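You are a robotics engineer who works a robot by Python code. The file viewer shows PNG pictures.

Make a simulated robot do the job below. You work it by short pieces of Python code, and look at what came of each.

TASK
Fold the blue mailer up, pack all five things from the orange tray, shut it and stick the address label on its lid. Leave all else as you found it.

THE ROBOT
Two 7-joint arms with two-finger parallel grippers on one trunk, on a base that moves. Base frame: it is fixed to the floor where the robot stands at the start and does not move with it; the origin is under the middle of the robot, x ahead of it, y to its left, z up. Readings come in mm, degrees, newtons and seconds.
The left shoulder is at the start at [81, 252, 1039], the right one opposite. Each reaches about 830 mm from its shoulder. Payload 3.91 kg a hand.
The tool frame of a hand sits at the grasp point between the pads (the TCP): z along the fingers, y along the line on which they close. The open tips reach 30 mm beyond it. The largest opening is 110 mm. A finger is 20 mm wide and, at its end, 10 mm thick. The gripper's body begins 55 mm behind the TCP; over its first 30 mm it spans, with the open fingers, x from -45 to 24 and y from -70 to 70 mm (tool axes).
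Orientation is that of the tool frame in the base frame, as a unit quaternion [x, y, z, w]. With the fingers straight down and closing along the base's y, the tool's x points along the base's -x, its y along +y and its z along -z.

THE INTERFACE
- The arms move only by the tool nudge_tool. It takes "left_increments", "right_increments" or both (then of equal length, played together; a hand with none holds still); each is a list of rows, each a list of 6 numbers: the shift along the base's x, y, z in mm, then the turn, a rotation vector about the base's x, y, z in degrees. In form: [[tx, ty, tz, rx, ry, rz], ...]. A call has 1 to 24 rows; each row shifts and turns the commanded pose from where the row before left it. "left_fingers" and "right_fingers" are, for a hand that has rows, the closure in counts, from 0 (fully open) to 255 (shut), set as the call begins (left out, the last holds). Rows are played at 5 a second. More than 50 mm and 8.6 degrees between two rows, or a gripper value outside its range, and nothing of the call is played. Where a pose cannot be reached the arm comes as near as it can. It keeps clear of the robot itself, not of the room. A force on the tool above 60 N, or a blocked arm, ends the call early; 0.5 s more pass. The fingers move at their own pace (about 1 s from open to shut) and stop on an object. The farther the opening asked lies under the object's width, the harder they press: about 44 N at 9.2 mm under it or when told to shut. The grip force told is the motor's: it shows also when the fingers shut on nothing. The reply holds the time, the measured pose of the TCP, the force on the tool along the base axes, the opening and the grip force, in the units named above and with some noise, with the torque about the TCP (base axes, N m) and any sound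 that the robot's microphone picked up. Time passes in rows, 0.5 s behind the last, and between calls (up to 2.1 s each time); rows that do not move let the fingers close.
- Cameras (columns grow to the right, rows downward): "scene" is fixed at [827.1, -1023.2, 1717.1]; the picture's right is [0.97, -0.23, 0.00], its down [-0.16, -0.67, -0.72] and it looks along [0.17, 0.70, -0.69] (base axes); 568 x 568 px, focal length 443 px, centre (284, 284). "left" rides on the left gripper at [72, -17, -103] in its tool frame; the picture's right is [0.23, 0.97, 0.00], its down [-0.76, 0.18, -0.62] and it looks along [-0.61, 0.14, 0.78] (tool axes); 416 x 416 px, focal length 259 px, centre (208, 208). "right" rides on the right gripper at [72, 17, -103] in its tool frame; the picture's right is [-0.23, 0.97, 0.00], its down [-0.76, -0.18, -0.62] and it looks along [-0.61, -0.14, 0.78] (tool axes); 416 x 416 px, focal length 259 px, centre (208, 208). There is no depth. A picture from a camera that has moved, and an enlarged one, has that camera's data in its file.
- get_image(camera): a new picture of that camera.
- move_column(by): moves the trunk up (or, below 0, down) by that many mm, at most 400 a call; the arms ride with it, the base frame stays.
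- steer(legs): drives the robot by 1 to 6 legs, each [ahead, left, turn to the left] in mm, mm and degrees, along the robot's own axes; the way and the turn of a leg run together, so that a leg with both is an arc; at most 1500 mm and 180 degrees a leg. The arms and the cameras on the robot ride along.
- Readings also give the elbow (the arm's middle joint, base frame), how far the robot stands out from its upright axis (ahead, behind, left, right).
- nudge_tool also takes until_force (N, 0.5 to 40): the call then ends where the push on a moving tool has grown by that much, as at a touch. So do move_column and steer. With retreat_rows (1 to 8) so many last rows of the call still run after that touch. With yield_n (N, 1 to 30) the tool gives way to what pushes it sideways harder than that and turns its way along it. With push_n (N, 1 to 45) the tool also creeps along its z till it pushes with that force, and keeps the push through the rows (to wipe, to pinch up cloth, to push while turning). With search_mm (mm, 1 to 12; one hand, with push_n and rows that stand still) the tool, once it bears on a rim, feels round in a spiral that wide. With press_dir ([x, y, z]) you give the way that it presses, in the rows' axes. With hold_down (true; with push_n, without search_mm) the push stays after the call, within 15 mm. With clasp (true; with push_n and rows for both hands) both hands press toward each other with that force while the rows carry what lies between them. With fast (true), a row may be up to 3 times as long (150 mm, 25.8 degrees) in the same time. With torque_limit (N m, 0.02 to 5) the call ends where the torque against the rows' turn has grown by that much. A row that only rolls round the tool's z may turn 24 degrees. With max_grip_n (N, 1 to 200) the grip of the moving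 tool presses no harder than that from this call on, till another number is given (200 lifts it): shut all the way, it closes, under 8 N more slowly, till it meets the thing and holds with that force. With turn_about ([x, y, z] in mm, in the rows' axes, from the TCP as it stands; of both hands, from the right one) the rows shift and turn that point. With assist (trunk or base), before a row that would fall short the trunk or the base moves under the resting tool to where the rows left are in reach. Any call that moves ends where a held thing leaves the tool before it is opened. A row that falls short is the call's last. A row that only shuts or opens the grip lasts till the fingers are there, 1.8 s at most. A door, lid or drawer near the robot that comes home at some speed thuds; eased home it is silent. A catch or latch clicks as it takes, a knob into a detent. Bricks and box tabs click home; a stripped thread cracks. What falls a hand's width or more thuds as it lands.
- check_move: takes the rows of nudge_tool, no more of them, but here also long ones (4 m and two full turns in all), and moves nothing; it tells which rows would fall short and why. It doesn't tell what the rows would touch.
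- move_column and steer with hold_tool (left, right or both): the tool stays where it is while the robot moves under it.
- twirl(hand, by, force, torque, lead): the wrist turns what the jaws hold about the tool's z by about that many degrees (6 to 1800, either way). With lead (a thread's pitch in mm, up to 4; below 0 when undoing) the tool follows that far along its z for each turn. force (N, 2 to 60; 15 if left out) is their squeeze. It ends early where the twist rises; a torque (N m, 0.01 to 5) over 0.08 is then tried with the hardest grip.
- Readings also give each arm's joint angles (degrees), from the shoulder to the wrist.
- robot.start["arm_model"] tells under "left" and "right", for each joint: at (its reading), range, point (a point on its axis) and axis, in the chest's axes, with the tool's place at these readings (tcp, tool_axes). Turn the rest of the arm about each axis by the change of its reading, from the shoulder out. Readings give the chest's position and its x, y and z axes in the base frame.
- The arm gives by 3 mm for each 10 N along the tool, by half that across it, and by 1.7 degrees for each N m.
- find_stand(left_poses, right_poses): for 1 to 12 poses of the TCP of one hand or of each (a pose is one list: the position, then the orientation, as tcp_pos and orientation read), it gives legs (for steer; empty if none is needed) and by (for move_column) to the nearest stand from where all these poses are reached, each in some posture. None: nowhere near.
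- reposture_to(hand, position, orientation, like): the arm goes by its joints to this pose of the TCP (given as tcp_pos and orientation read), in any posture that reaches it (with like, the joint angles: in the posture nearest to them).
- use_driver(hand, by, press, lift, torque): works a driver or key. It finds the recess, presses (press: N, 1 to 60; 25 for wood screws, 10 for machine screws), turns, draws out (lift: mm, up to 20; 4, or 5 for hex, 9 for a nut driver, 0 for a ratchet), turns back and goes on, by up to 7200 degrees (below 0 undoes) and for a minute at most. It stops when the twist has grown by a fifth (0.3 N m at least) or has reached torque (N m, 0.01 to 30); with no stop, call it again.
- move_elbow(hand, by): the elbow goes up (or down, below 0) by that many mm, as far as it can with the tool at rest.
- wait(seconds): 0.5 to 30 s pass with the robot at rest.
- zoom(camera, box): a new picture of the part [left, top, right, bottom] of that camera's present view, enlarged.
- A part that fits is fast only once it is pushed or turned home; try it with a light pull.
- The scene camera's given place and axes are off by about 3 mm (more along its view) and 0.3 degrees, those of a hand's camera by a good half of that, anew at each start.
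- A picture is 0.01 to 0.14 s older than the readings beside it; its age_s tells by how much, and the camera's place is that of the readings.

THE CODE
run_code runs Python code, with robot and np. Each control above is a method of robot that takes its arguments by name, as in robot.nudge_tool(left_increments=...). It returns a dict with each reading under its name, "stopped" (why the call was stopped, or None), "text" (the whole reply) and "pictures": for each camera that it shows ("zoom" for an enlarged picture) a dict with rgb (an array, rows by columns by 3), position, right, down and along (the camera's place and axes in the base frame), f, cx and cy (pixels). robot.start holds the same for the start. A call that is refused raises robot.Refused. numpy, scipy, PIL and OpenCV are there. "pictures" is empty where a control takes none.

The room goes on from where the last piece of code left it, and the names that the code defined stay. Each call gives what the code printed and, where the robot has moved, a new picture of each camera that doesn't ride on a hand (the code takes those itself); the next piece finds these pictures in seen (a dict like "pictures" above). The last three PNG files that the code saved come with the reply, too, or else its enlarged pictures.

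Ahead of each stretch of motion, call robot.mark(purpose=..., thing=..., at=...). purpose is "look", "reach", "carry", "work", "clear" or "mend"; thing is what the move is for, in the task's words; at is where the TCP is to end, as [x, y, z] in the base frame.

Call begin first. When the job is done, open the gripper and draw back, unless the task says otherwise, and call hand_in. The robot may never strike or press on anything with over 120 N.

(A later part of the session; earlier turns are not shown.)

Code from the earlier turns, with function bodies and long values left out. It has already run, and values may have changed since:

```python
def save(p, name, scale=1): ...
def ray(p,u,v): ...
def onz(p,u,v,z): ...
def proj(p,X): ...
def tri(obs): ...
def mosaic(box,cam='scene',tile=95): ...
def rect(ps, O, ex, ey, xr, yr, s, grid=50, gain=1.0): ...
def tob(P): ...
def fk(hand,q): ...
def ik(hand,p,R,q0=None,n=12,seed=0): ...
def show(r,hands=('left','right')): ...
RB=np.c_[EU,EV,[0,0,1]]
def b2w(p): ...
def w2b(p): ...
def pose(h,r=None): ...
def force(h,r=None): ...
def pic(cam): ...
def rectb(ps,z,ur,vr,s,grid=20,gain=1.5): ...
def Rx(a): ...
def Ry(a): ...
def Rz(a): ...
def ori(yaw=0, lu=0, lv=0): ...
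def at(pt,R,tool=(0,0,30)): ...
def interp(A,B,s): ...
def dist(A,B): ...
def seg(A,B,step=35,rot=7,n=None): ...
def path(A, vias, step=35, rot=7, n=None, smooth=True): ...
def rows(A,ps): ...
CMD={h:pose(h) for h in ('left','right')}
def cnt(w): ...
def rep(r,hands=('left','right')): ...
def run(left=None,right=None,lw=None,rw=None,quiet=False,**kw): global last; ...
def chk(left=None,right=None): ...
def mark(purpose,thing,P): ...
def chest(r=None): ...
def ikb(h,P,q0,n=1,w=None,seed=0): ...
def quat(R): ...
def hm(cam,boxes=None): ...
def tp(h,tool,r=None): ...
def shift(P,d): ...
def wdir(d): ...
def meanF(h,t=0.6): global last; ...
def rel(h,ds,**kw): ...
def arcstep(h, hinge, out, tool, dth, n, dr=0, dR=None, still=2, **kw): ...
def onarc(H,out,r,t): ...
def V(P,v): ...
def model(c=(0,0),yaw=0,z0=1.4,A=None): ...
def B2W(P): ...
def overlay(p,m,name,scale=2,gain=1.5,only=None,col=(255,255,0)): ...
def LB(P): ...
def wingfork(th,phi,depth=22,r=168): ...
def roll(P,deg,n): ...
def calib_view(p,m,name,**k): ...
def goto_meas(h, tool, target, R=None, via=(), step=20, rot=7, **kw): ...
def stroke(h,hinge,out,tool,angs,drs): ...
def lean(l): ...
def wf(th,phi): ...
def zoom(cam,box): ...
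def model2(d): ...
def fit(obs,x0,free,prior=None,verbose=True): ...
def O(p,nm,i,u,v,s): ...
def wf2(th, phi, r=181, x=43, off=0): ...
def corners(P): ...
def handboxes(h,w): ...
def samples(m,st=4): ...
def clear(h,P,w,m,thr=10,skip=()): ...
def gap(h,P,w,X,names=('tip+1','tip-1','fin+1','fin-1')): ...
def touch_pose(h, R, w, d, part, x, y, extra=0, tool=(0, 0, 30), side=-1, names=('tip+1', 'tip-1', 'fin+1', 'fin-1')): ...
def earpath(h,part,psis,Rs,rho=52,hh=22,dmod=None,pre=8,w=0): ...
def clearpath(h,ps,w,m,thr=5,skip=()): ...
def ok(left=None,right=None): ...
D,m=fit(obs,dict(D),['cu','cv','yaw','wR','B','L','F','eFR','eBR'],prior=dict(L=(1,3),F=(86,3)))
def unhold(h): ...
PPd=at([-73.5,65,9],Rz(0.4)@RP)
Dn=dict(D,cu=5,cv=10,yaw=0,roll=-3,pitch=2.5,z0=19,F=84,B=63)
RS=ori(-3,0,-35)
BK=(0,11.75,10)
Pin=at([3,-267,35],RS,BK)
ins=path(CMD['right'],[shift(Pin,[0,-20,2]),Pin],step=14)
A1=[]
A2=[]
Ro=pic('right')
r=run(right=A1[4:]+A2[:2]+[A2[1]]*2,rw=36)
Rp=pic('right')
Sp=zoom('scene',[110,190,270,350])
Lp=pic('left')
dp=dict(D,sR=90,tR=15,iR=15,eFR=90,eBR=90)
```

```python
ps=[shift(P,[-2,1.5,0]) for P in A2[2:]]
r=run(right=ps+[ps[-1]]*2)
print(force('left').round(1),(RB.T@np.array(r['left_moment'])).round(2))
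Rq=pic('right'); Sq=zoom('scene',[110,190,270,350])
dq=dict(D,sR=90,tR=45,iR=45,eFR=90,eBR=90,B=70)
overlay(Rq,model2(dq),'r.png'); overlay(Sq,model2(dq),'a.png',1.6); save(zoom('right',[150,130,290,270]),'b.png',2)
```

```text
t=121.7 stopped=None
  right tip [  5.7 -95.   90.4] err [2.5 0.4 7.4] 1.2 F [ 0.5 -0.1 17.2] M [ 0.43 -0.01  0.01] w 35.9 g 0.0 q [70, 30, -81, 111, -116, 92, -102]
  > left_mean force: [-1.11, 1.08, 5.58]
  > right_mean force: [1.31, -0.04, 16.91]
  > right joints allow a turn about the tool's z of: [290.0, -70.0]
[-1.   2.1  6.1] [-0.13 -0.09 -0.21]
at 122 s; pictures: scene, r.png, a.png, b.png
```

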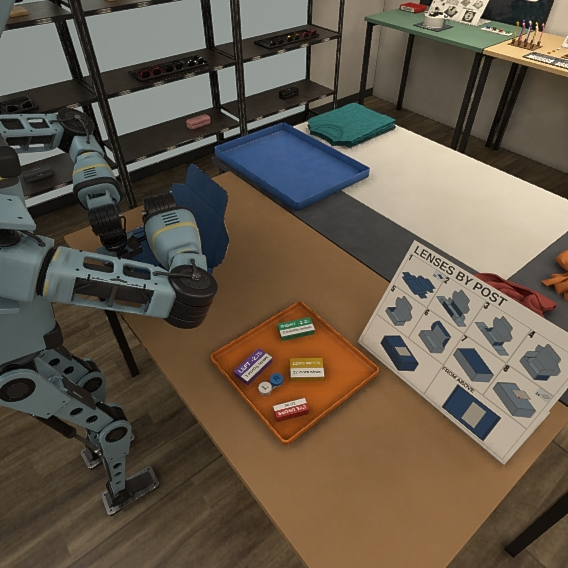

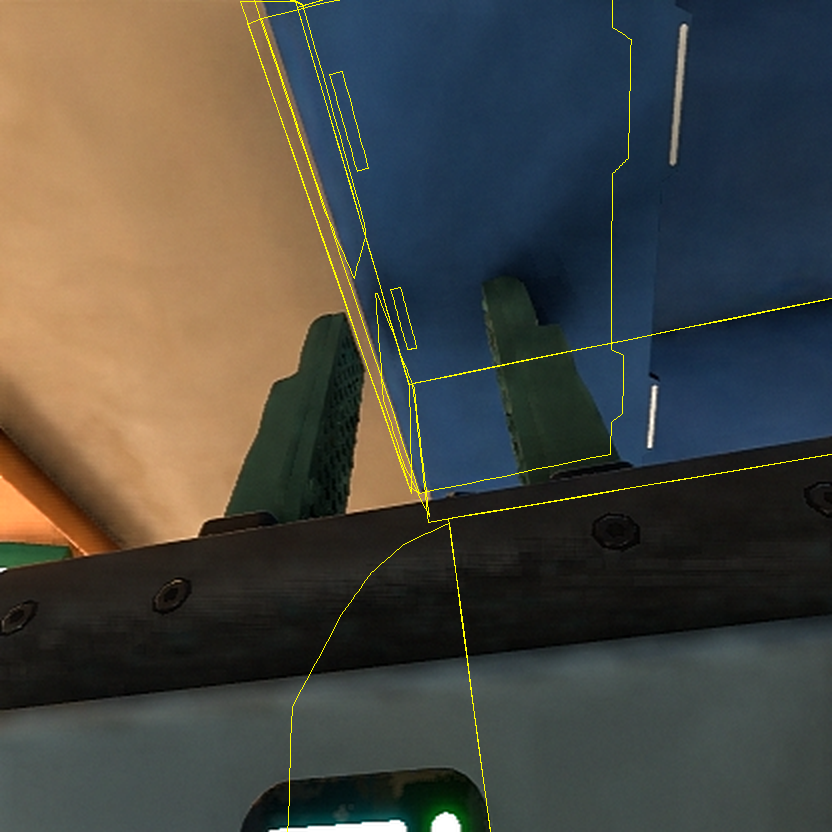

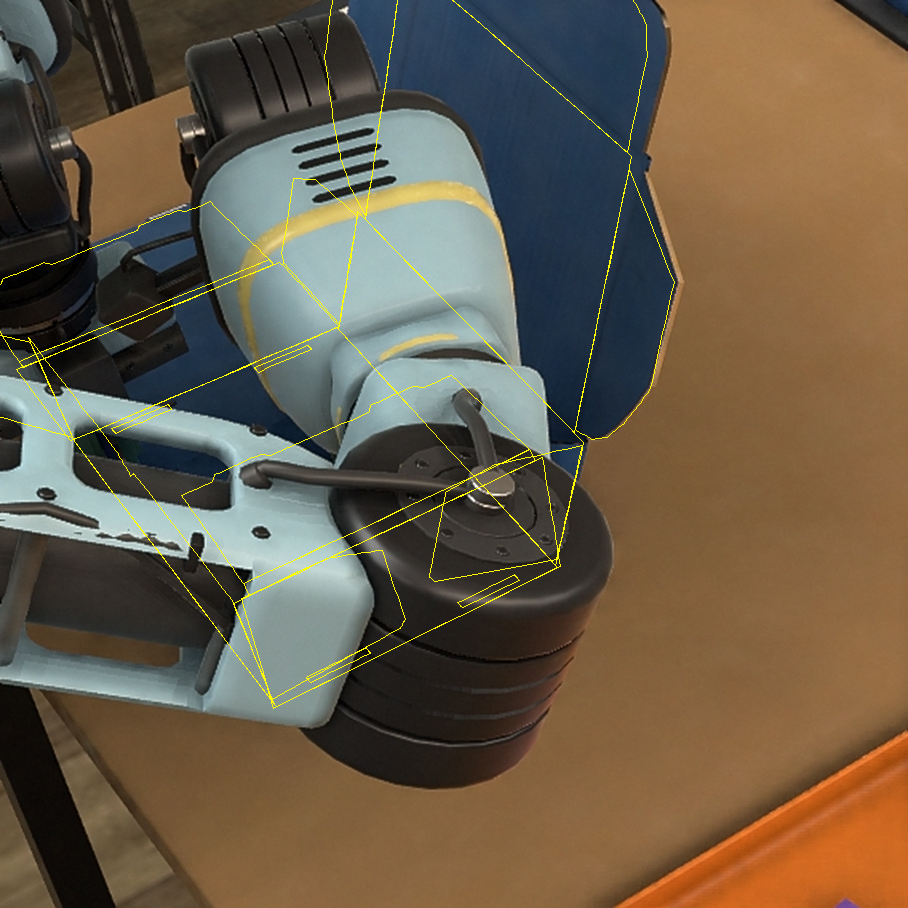

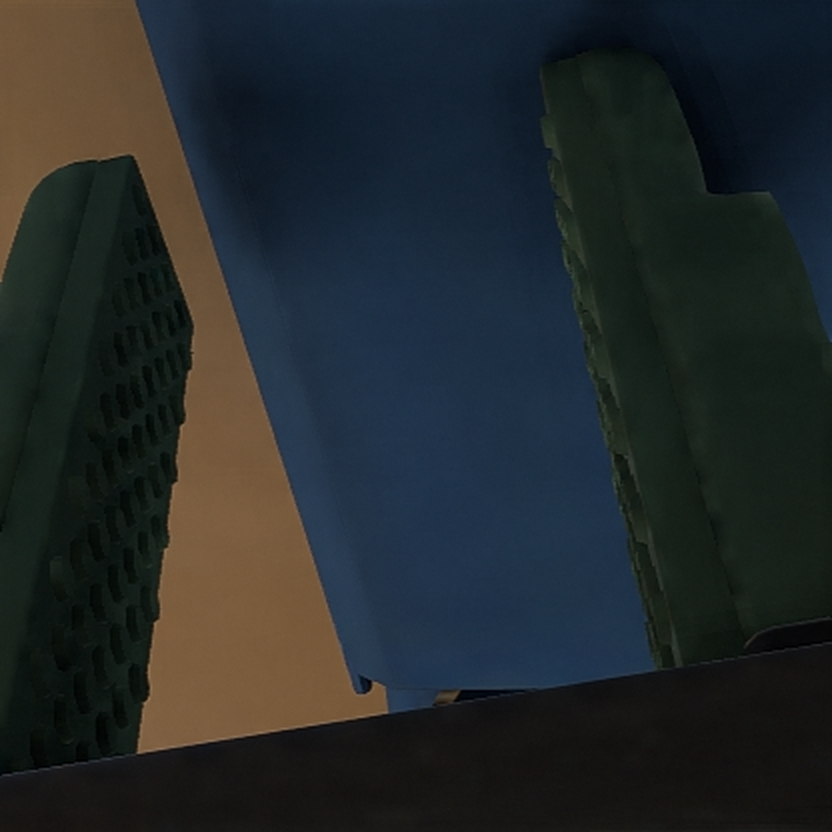

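```python
obs=[O(Sq,'L',1,649,161,1.6),O(Sq,'wR',5,682,282,1.6),O(Sq,'wR',4,655,386,1.6),O(Sq,'B',1,584,443,1.6)]
D,m=fit(obs,dict(dq),['cu','cv','B','L','wR'],prior=dict(cu=(6,1),cv=(10,1),L=(1,2)))
def wingL(d,x=33,r=96,w=0):
    fr=model2(d)['wL'][1]; up=-fr[2]; z=-fr[1]; R=np.c_[up,np.cross(z,up),z]
    return at(fr[0]+x*fr[1]+r*up,R)
PW=wingL(D); print(PW[0].round(),PW[1].round(2))
unhold('left')
Pl0=CMD['left']
via=[shift(Pl0,[-5,0,85]),at([-50,140,135],ori(-90,-2,25)),at([60,230,165],ori(-90,8,65)),wingL(D,x=92),PW]
pl=path(Pl0,via,step=32,rot=8.4); print(len(pl))
clearpath('left',pl,36,model2(D),thr=6)
print(ok(left=pl+[wingL(dict(D,B=b,L=l)) for b,l in((78,4),(87,7))]))
```

```text
{'cu': 5.4, 'cv': 9.8, 'B': 69.0, 'L': -0.6, 'wR': 12.1} res [1.6 0.6 0.9 1. ]
[147. 186. 162.] [[ 0.37 -0.93 -0.  ]
 [-0.    0.   -1.  ]
 [ 0.93  0.37 -0.  ]]
32
left hand would fall short: row 16, 17, 18, 19, 20, 21, 22, 23, 24 (row 16: joint 7 at its end (1 is at the shoulder); short by 4.0 mm and 6.0 degrees; another posture of the arm reaches the last pose; with assist the robot looks for a place from which the rows are in reach)
False
at 122 s; pictures: scene
```

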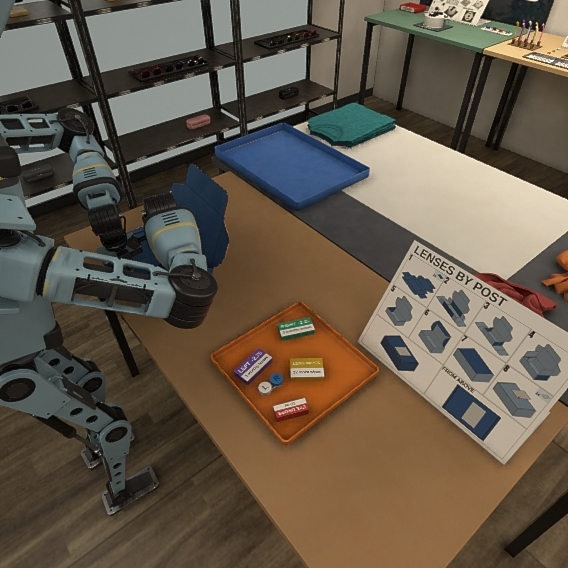

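```python
def wingLtop(d,x=42,r=98,lv=12,dl=0):
    fr=model2(d)['wL'][1]; up=-fr[2]; e=fr[1]
    a=np.radians(lv); z=-(up*np.cos(a)+e*np.sin(a)); xx=e*np.cos(a)-up*np.sin(a)
    R=Ry(dl)@np.c_[xx,np.cross(z,xx),z]
    return at(fr[0]+x*e+r*up,R)
PW=wingLtop(D,dl=-9); 
pre=(PW[0]-58*PW[1][:,2],PW[1])
via=[shift(Pl0,[-5,0,85]),at([20,135,190],ori(-90,5,8)),shift(pre,[-25,0,6]),pre,PW]
pl=path(Pl0,via,step=34,rot=8.4); print(len(pl))
clearpath('left',pl,36,model2(D),thr=6)
PWu=wingLtop(dict(D,B=87,L=6))
print(clear('left',PWu,2,model2(dict(D,B=87,L=6)),skip=('wL',)))
print(ok(left=pl+[wingLtop(dict(D,B=b,L=l)) for b,l in((78,3),(87,6))]))
```

```text
14
[]
True
at 122 s; pictures: scene
```

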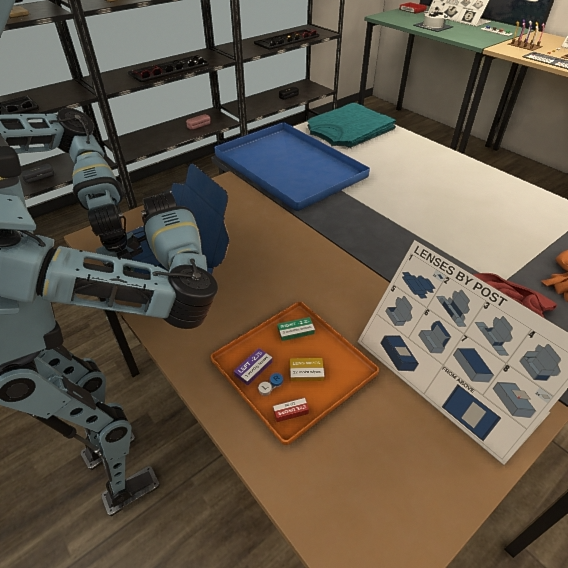

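```python
mark('reach','lid of the mailer (hold it upright)',PW)
r=run(left=[CMD['left']]+pl[:-2],lw=36)
Lq=pic('left'); overlay(Lq,model2(D),'l.png')
print(force('right').round(1))
```

```text
t=126.1 stopped=None
  left tip [147.2 175.3 220.6] err [-0.3 -1.4 -1. ] 1.1 F [ 0.1 -0.9 -0.4] M [ 0.02 -0.03  0.01] w 35.5 g 0.0 q [101, 32, -96, 74, 110, -88, -48]
  > left joints allow a turn about the tool's z of: [120.0, -240.0]
[ 0.2  0.8 10.5]
at 126 s; pictures: scene, l.png
```

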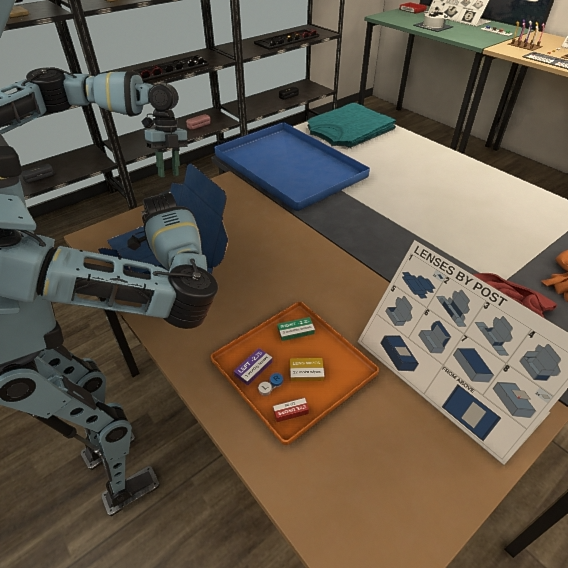

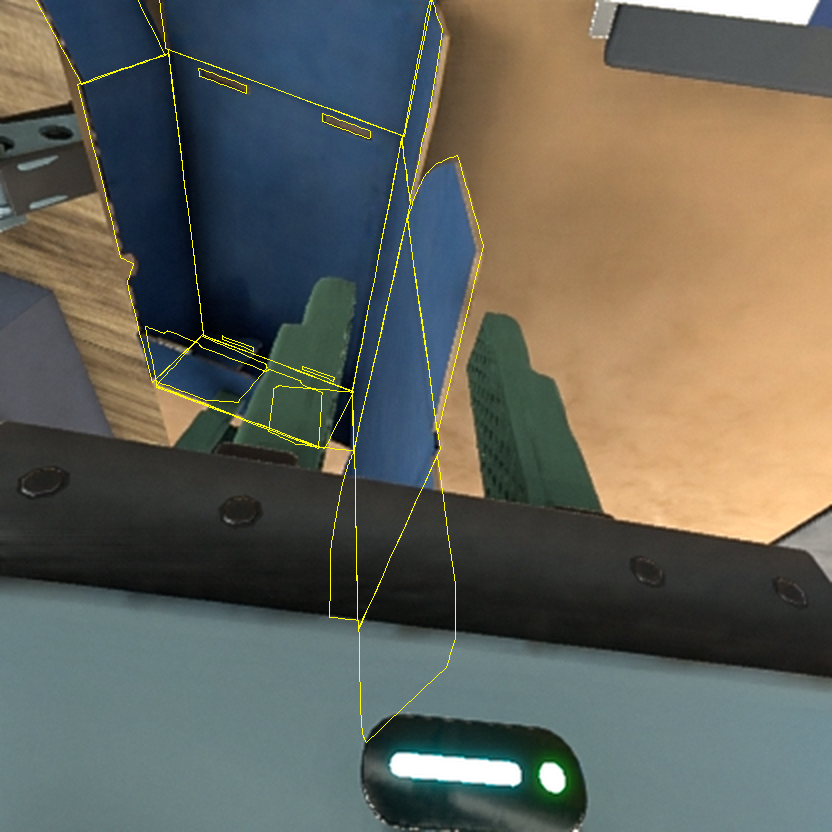

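```python
ps=path(CMD['left'],[at([157,172,203],PW[1]),PW],step=22)
r=run(left=ps,right=seg(CMD['right'],shift(CMD['right'],[0,0,5.5]),n=len(ps)))
up=[wingLtop(dict(D,B=70,L=2),dl=-5)]+[wingLtop(dict(D,B=b,L=l)) for b,l in((74,3),(79,4),(84,5),(87,6))]
mark('work','lid of the mailer (hold it upright)',up[-1])
r=run(left=up+[up[-1]]*2,lw=0)
rep(r,('right',))
du=dict(D,B=87,L=6,tR=40,iR=40)
Lr=pic('left'); overlay(Lr,model2(du),'l.png'); Rr=pic('right'); overlay(Rr,model2(du),'r.png'); Sr=zoom('scene',[110,160,290,340]); overlay(Sr,model2(du),'a.png',1.6)
```

```text
t=127.2 stopped=None
  left tip [149.4 163.5 163.8] err [ 1.7 -1.4  0.2] 0.7 F [-0.6  0.3 -0.2] M [0.02 0.02 0.01] w 35.5 g 0.0 q [96, 29, -98, 71, 108, -82, -50]
  right tip [  5.6 -95.7  91.4] err [2.6 0.2 2.9] 0.4 F [ 2.3 -0.   1.6] M [ 0.1  -0.03 -0.04] w 36.1 g 0.0 q [70, 30, -81, 111, -116, 93, -101]
  > left joints allow a turn about the tool's z of: [120.0, -240.0]
  > right joints allow a turn about the tool's z of: [290.0, -70.0]
t=128.9 stopped=None
  left tip [ 82.9 164.6 174. ] err [-0.4 -0.2 -1.2] 1.0 F [-1.   1.2  1.2] M [ 0.03  0.11 -0.06] w 2.1 g 43.9 q [100, 44, -101, 106, 91, -68, -29]
  > left_mean force: [-0.38, 0.77, 1.08]
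  > right_mean force: [0.07, 0.51, 2.69]
  > left joints allow a turn about the tool's z of: [140.0, -200.0]
t=128.9 stopped=None
  right tip [  4.1 -96.5  89.3] err [ 1.  -0.6  0.8] 0.3 F [0.3 0.1 2.9] M [ 0.08  0.03 -0.04] w 36.1 g 0.3 q [70, 30, -81, 111, -116, 93, -102]
  > left_mean force: [-0.38, 0.77, 1.08]
  > right_mean force: [0.07, 0.51, 2.69]
  > left joints allow a turn about the tool's z of: [140.0, -200.0]
at 129 s; pictures: scene, l.png, r.png, a.png
```

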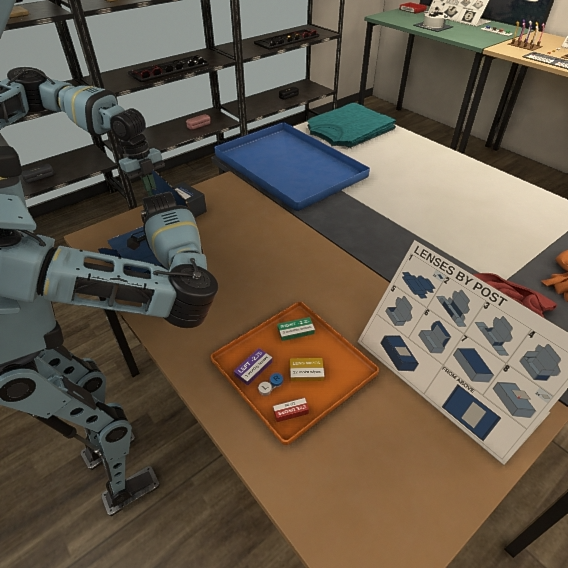

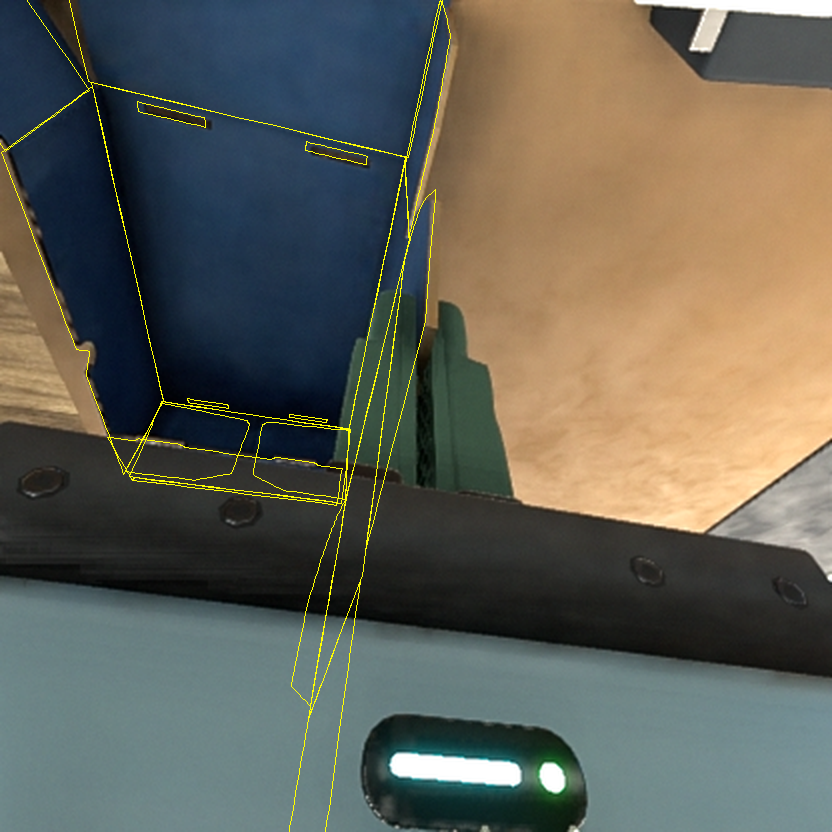

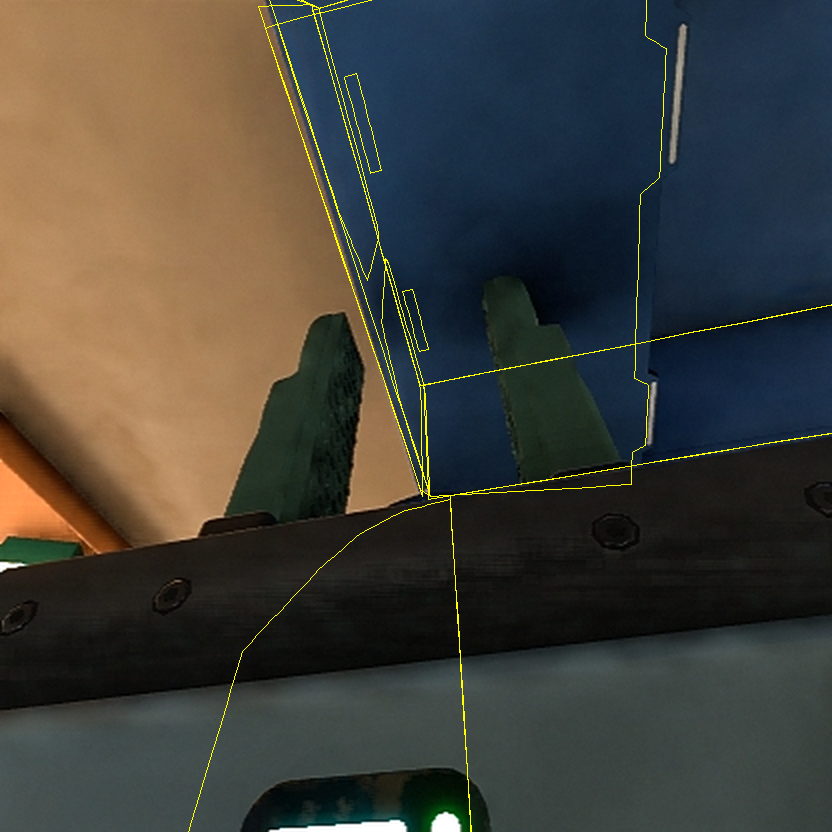

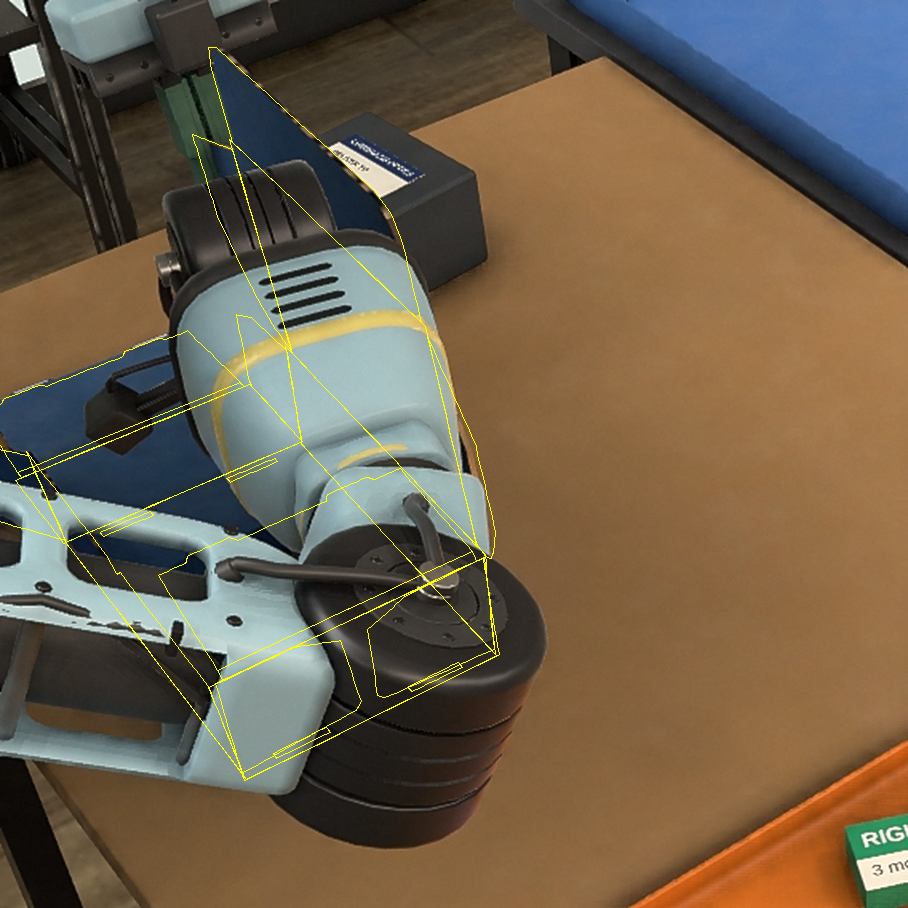

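```python
P0=CMD['right']
ps=seg(P0,at([4,-97.5,72],ori(0)),n=4)+seg(at([4,-97.5,72],ori(0)),at([4,-97.5,45],ori(0)),n=6)
mark('work','right inner wall of the mailer',ps[-1])
r=run(right=ps,until_force=12)
print(force('left').round(1),(RB.T@np.array(r['left_moment'])).round(2))
du=dict(D,B=87,L=6,tR=70,iR=70)
Ls=pic('left'); overlay(Ls,model2(du),'l.png'); Rs_=pic('right'); overlay(Rs_,model2(du),'r.png'); save(zoom('left',[40,160,180,260]),'a.png',2)
```

```text
t=130.6 stopped=stopped in row 6 (right hand): the force on the tool changed by as much as was asked; the commanded pose now lies on the row's line, as far along as the tool got
  right tip [  6.1 -97.5  75.4] err [ 2.1 -0.  30.4] 0.2 F [-1.1  0.5  1.7] M [0.08 0.02 0.02] w 36.0 g 0.4 q [70, 30, -82, 110, -117, 92, -102]
  > right joints allow a turn about the tool's z of: [290.0, -70.0]
  > stopped in row 6 (right hand): the force on the tool changed by as much as was asked; the commanded pose now lies on the row's line, as far along as the tool got
[-0.2  1.   3.1] [ 0.02  0.08 -0.03]
at 131 s; pictures: scene, l.png, r.png, a.png
```

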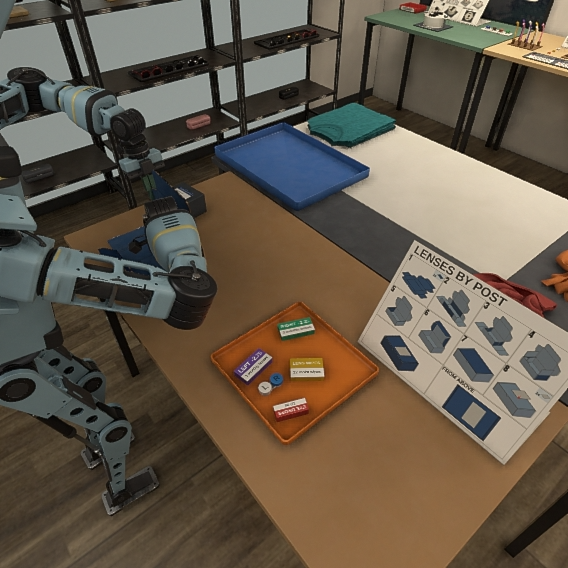

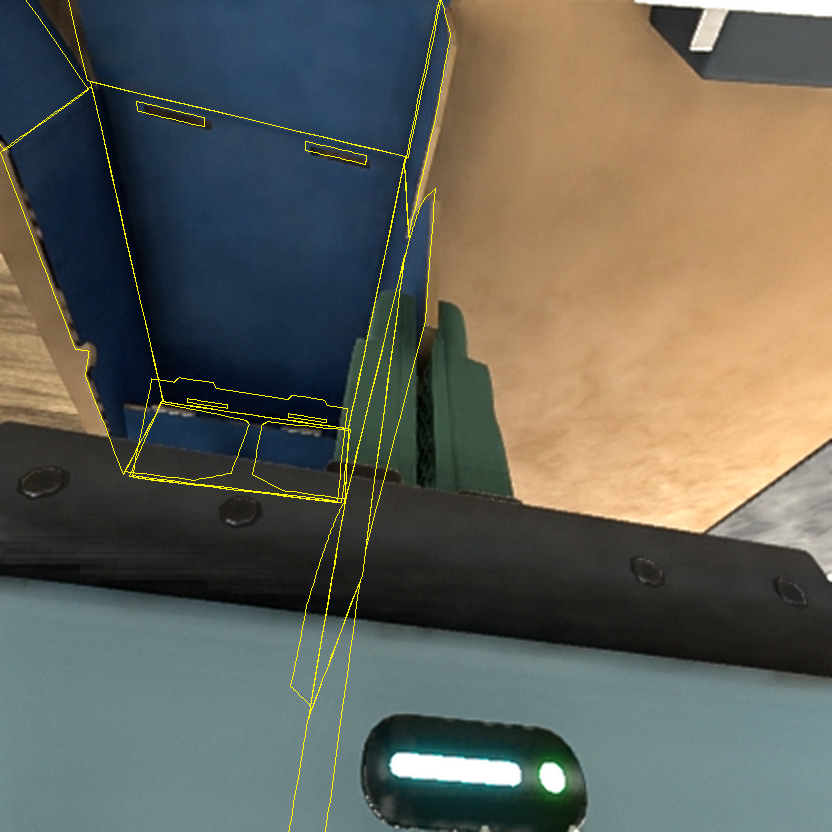

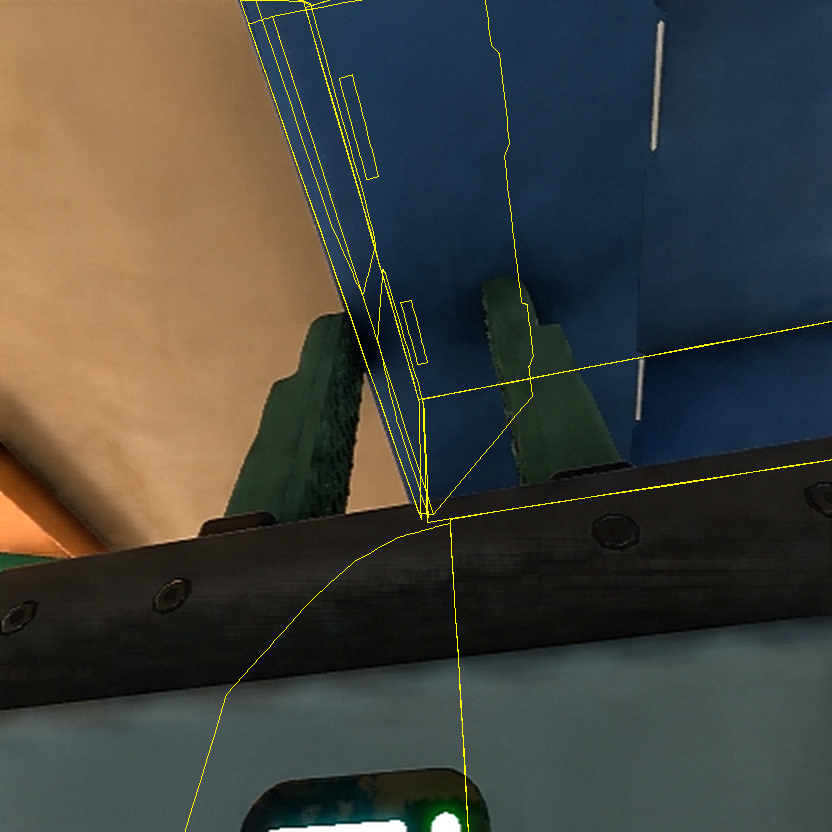

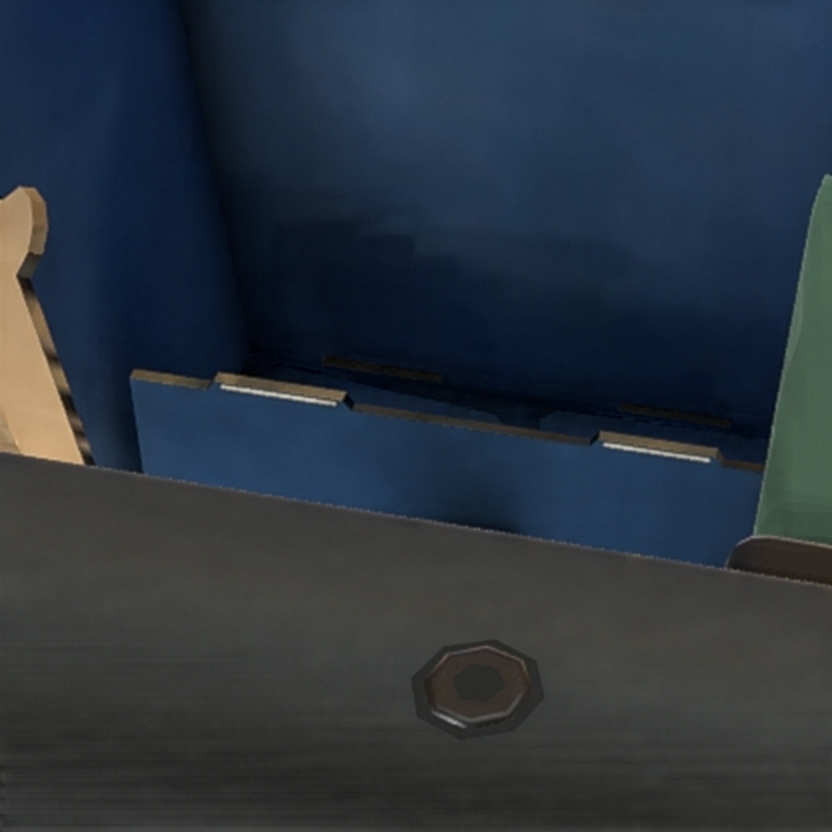

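```python
du=dict(D,B=87,L=6,tR=50,iR=50)
Lz=zoom('left',[55,180,180,240]); save(Lz,'a.png',2.4)
im=np.clip((np.asarray(Lz['rgb'])/255.)**0.55*330,0,255); Lz2=dict(Lz,rgb=im); overlay(Lz2,model2(du),'b.png',2.4,1.0,only=('eFR','eBR','iR','slot','floor'))
Rz_=zoom('right',[90,0,350,260]); overlay(Rz_,model2(du),'r.png',2.2)
```

```text
at 131 s; pictures: a.png, b.png, r.png
```

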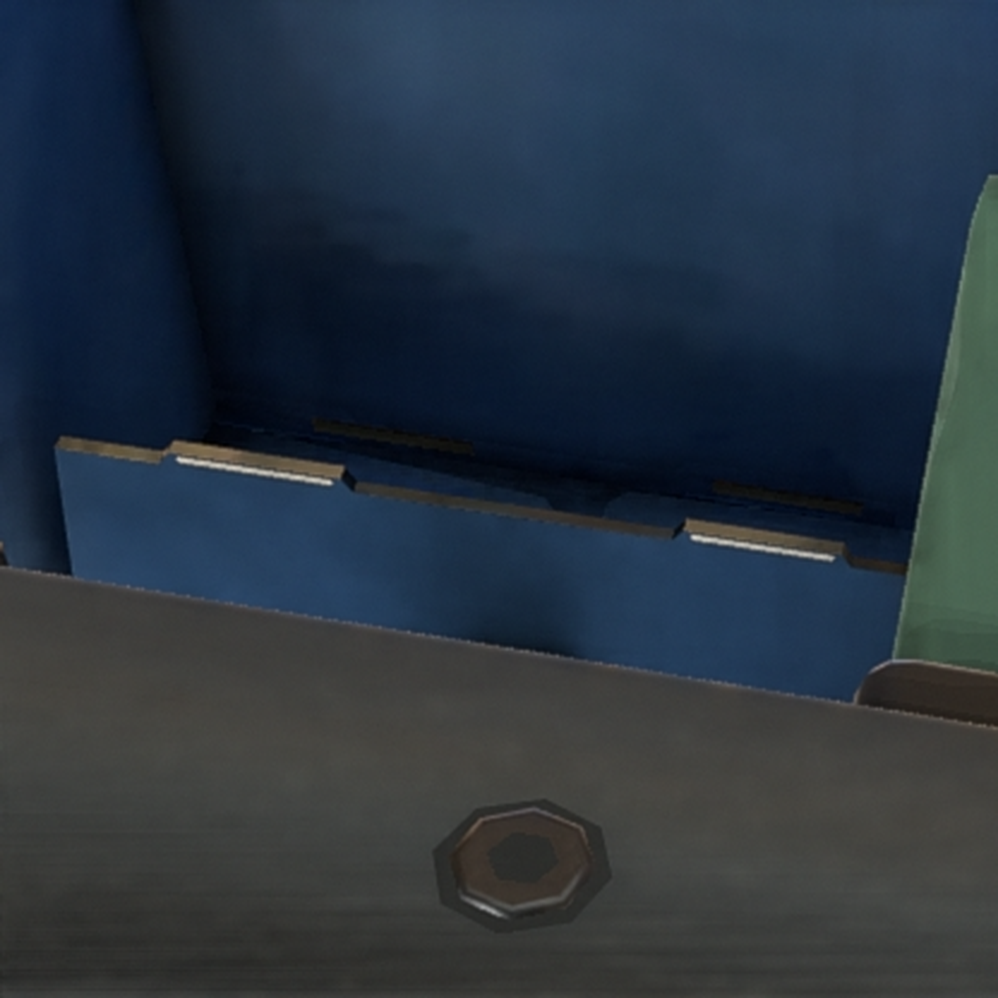

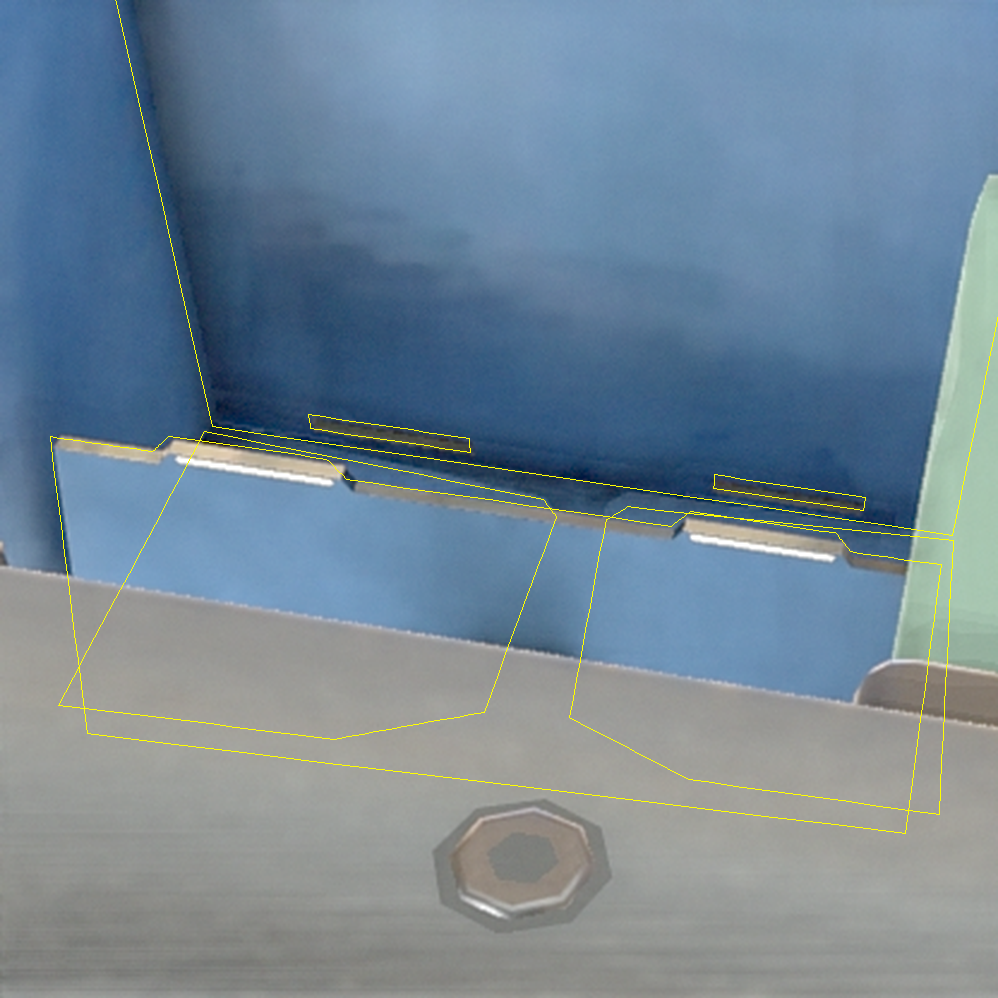

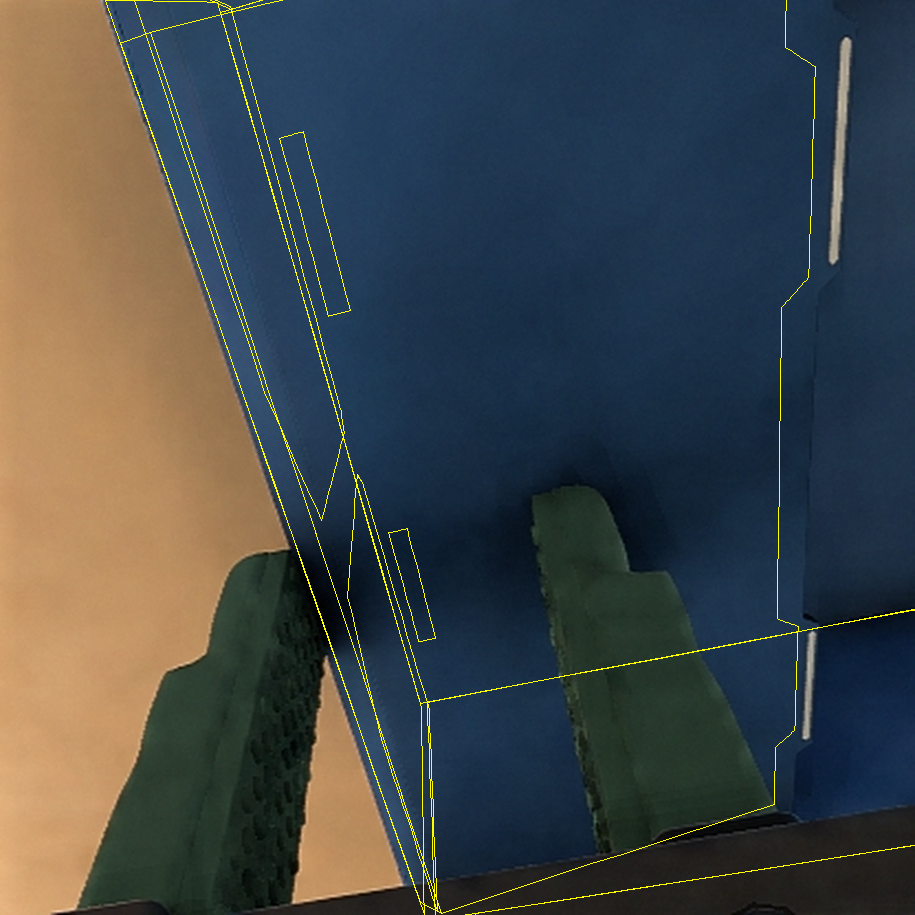

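```python
P0=CMD['right']
ps=[shift(P0,[0,-0.5,1.0]),shift(P0,[-1,-1,0.5])]
ps+=seg(ps[-1],shift(P0,[-1,-1,-20]),n=5)
r=run(right=ps,rw=46,until_force=12)
print(force('left').round(1),(RB.T@np.array(r['left_moment'])).round(2))
du=dict(D,B=87,L=6,tR=62,iR=62)
Rs_=pic('right'); overlay(Rs_,model2(du),'r.png'); Lz=zoom('left',[55,170,180,240]); overlay(Lz,model2(du),'b.png',2.2,2.0,only=('eFR','eBR','iR','slot','floor'))
```

```text
t=132.3 stopped=None
  right tip [  5.1 -99.2  57.5] err [-0.  -0.8  2.1] 0.1 F [-0.2  0.2  4.4] M [ 0.09  0.03 -0.02] w 46.2 g 0.0 q [68, 30, -83, 108, -119, 89, -103]
  > right joints allow a turn about the tool's z of: [300.0, -70.0]
[0.8 0.4 2.4] [-0.02  0.04  0.02]
at 132 s; pictures: scene, r.png, b.png
```

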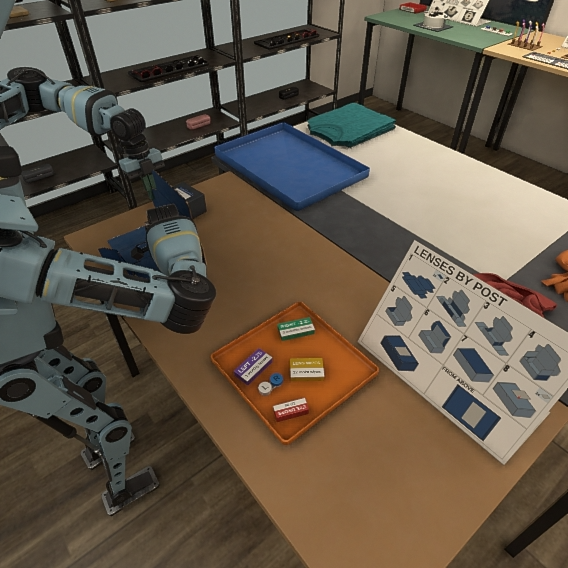

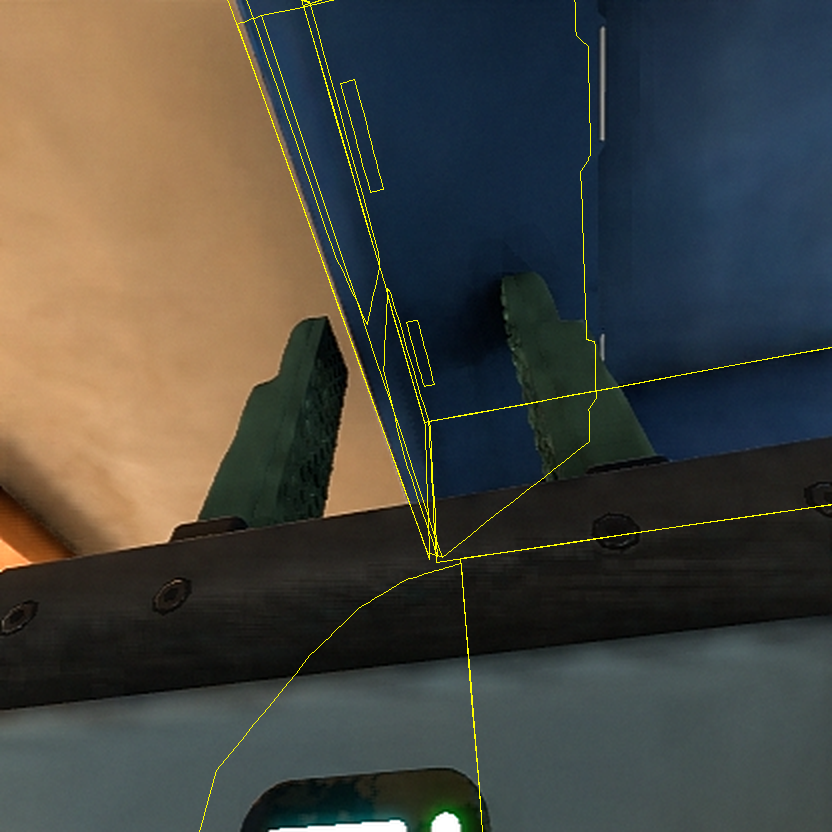

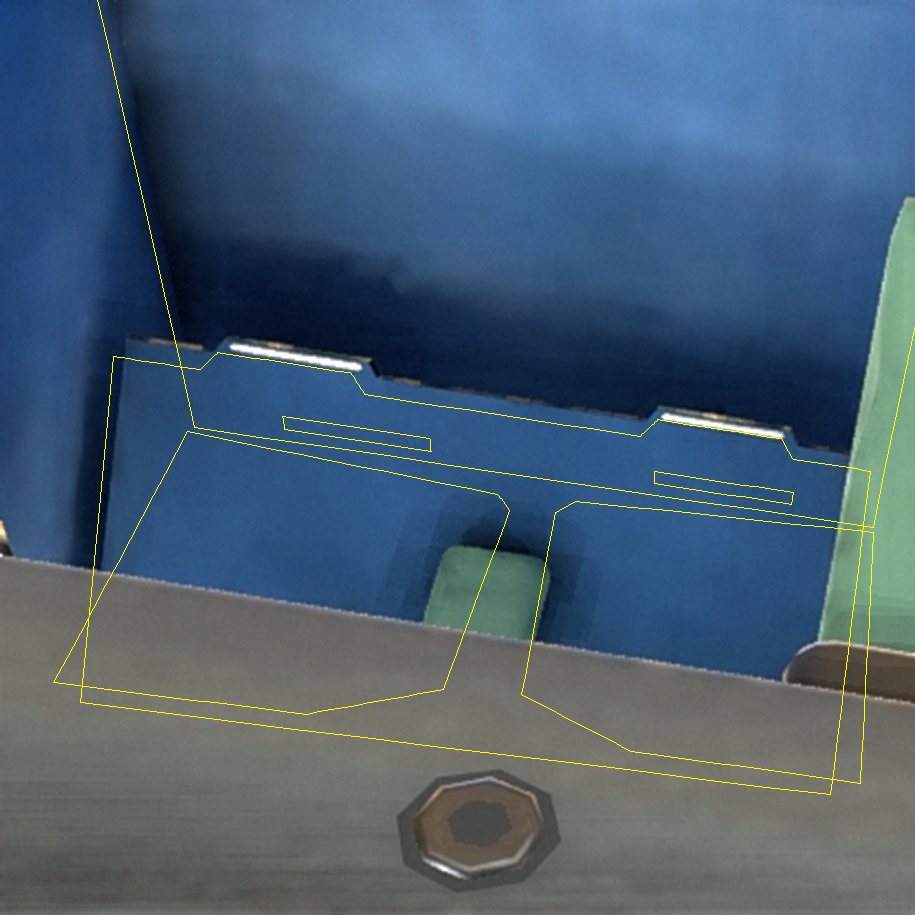

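```python
ps=path(CMD['right'],[at([5,-101,38],ori(0)),at([5,-105,22],ori(0)),at([5,-109,12],ori(0))],step=9)
mark('work','right inner wall of the mailer',ps[-1])
r=run(right=ps,rw=36,until_force=14)
print(force('left').round(1),(RB.T@np.array(r['left_moment'])).round(2))
du=dict(D,B=87,L=6,tR=82,iR=82)
Rs_=pic('right'); overlay(Rs_,model2(du),'r.png'); Lz=zoom('left',[55,170,180,240]); overlay(Lz,model2(du),'b.png',2.2,2.0,only=('iR','slot','floor'))
```

```text
t=134.5 stopped=None
  right tip [   6.4 -107.5   15.7] err [1.2 1.  3.7] 0.9 F [-0.2  6.7  6.9] M [ 0.32 -0.04  0.  ] w 36.6 g 3.3 q [65, 31, -85, 104, -122, 84, -106]
  > right joints allow a turn about the tool's z of: [310.0, -70.0]
[-0.4 -4.2  2.6] [0.08 0.05 0.  ]
at 134 s; pictures: scene, r.png, b.png
```

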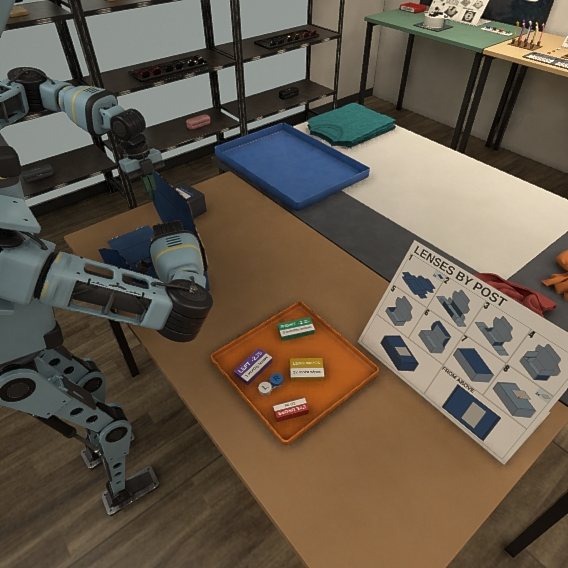

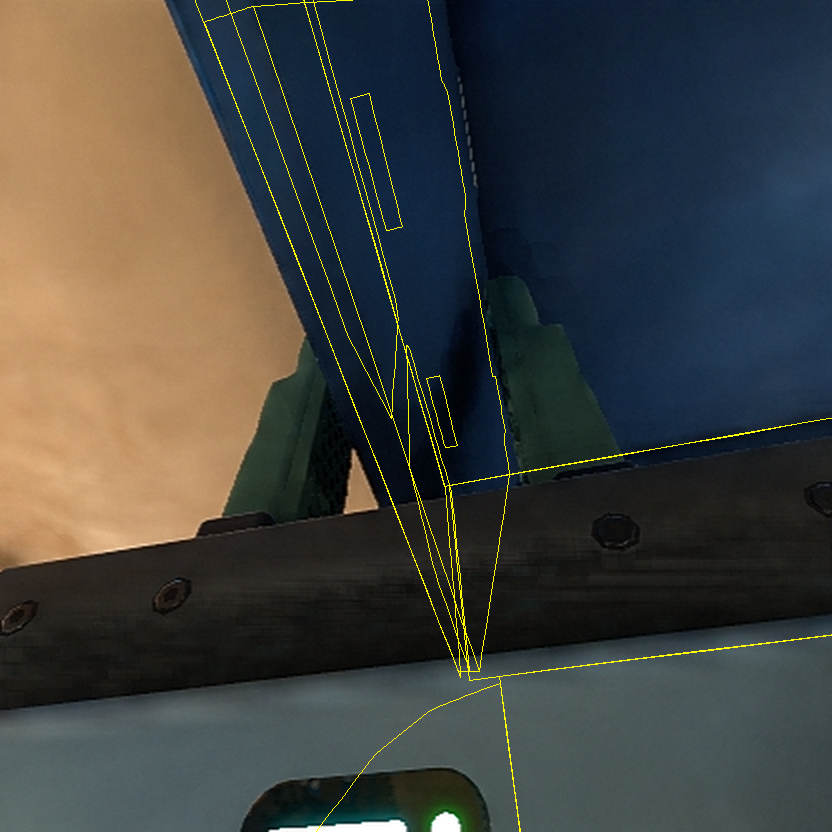

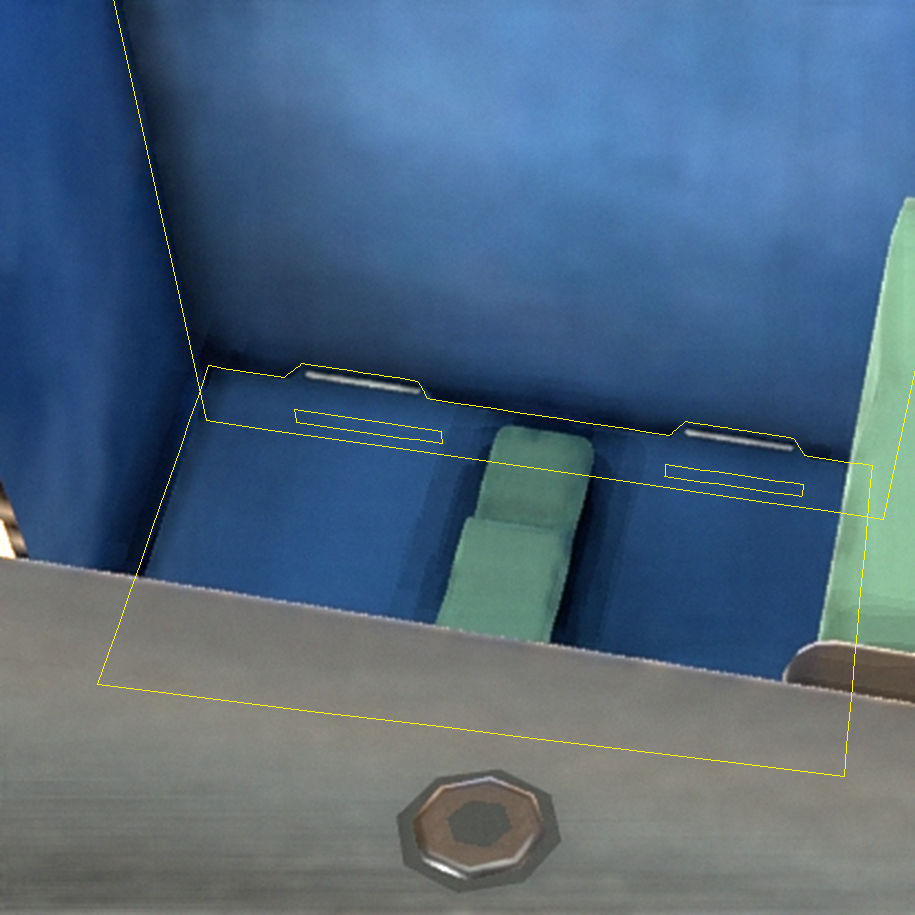

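```python
P1=shift(CMD['right'],[0,-1.5,5.5])
r=run(right=[P1]*7,rw=0,max_grip_n=35)
print(force('left').round(1),(RB.T@np.array(r['left_moment'])).round(2))
du=dict(D,B=87,L=6,tR=90,iR=90)
Rs_=pic('right'); overlay(Rs_,model2(du),'r.png'); Lz=zoom('left',[55,170,180,240]); overlay(Lz,model2(du),'b.png',2.2,2.0,only=('iR','slot','floor'))
print(r['text'])
```

```text
t=136.4 stopped=None
  right tip [   5.8 -112.2   17.6] err [ 0.8 -1.7  0.1] 0.1 F [0.3 0.7 0.4] M [-0.    0.02  0.  ] w 8.9 g 31.9 q [65, 31, -86, 105, -122, 85, -106]
  > left_mean force: [0.42, -2.91, -0.15]
  > right_mean force: [-0.22, 2.96, 1.32]
  > right joints allow a turn about the tool's z of: [310.0, -70.0]
[-0.4 -1.  -0.8] [ 0.01  0.14 -0.07]
clock: 136.4
left_tcp_pos: [704.7, 189.8, 1003.9]
left_orientation: [0.541, 0.835, -0.042, 0.096]
left_contact_force: [0.1, -1.1, -0.8]
left_mean force: [0.42, -2.91, -0.15]
left_moment: [-0.05, 0.13, -0.07]
left_width: 2.1
left_grasp_force: 43.9
left_joint angles: [100.3, 44.2, -101.1, 106.2, 91.5, -68.1, -29.1]
left_elbow: [428.5, 385.7, 1247.9]
right_tcp_pos: [750.1, -98.9, 847.6]
right_orientation: [-0.21, 0.978, 0.0, 0.001]
right_contact_force: [0.0, 0.8, 0.4]
right_mean force: [-0.22, 2.96, 1.32]
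right_moment: [-0.01, 0.02, 0.0]
right_width: 8.9
right_grasp_force: 31.9
right_joint angles: [65.2, 30.9, -85.5, 105.0, -122.3, 84.8, -105.5]
right_elbow: [773.8, -404.0, 1082.0]
right joints allow a turn about the tool's z of: [310.0, -70.0]
trunk travel left (down, up): [-504.0, 11.0]
robot x, y, heading: [368.5, -146.3, 24.3]
stands out: [499.0, 280.0, 534.0, 459.0]
chest position: [362.0, -152.1, 1254.5]
chest axes: [[0.8989, 0.4038, -0.1701], [-0.4098, 0.9122, 0.0], [0.1552, 0.0697, 0.9854]]
at 136 s; pictures: scene, r.png, b.png
```

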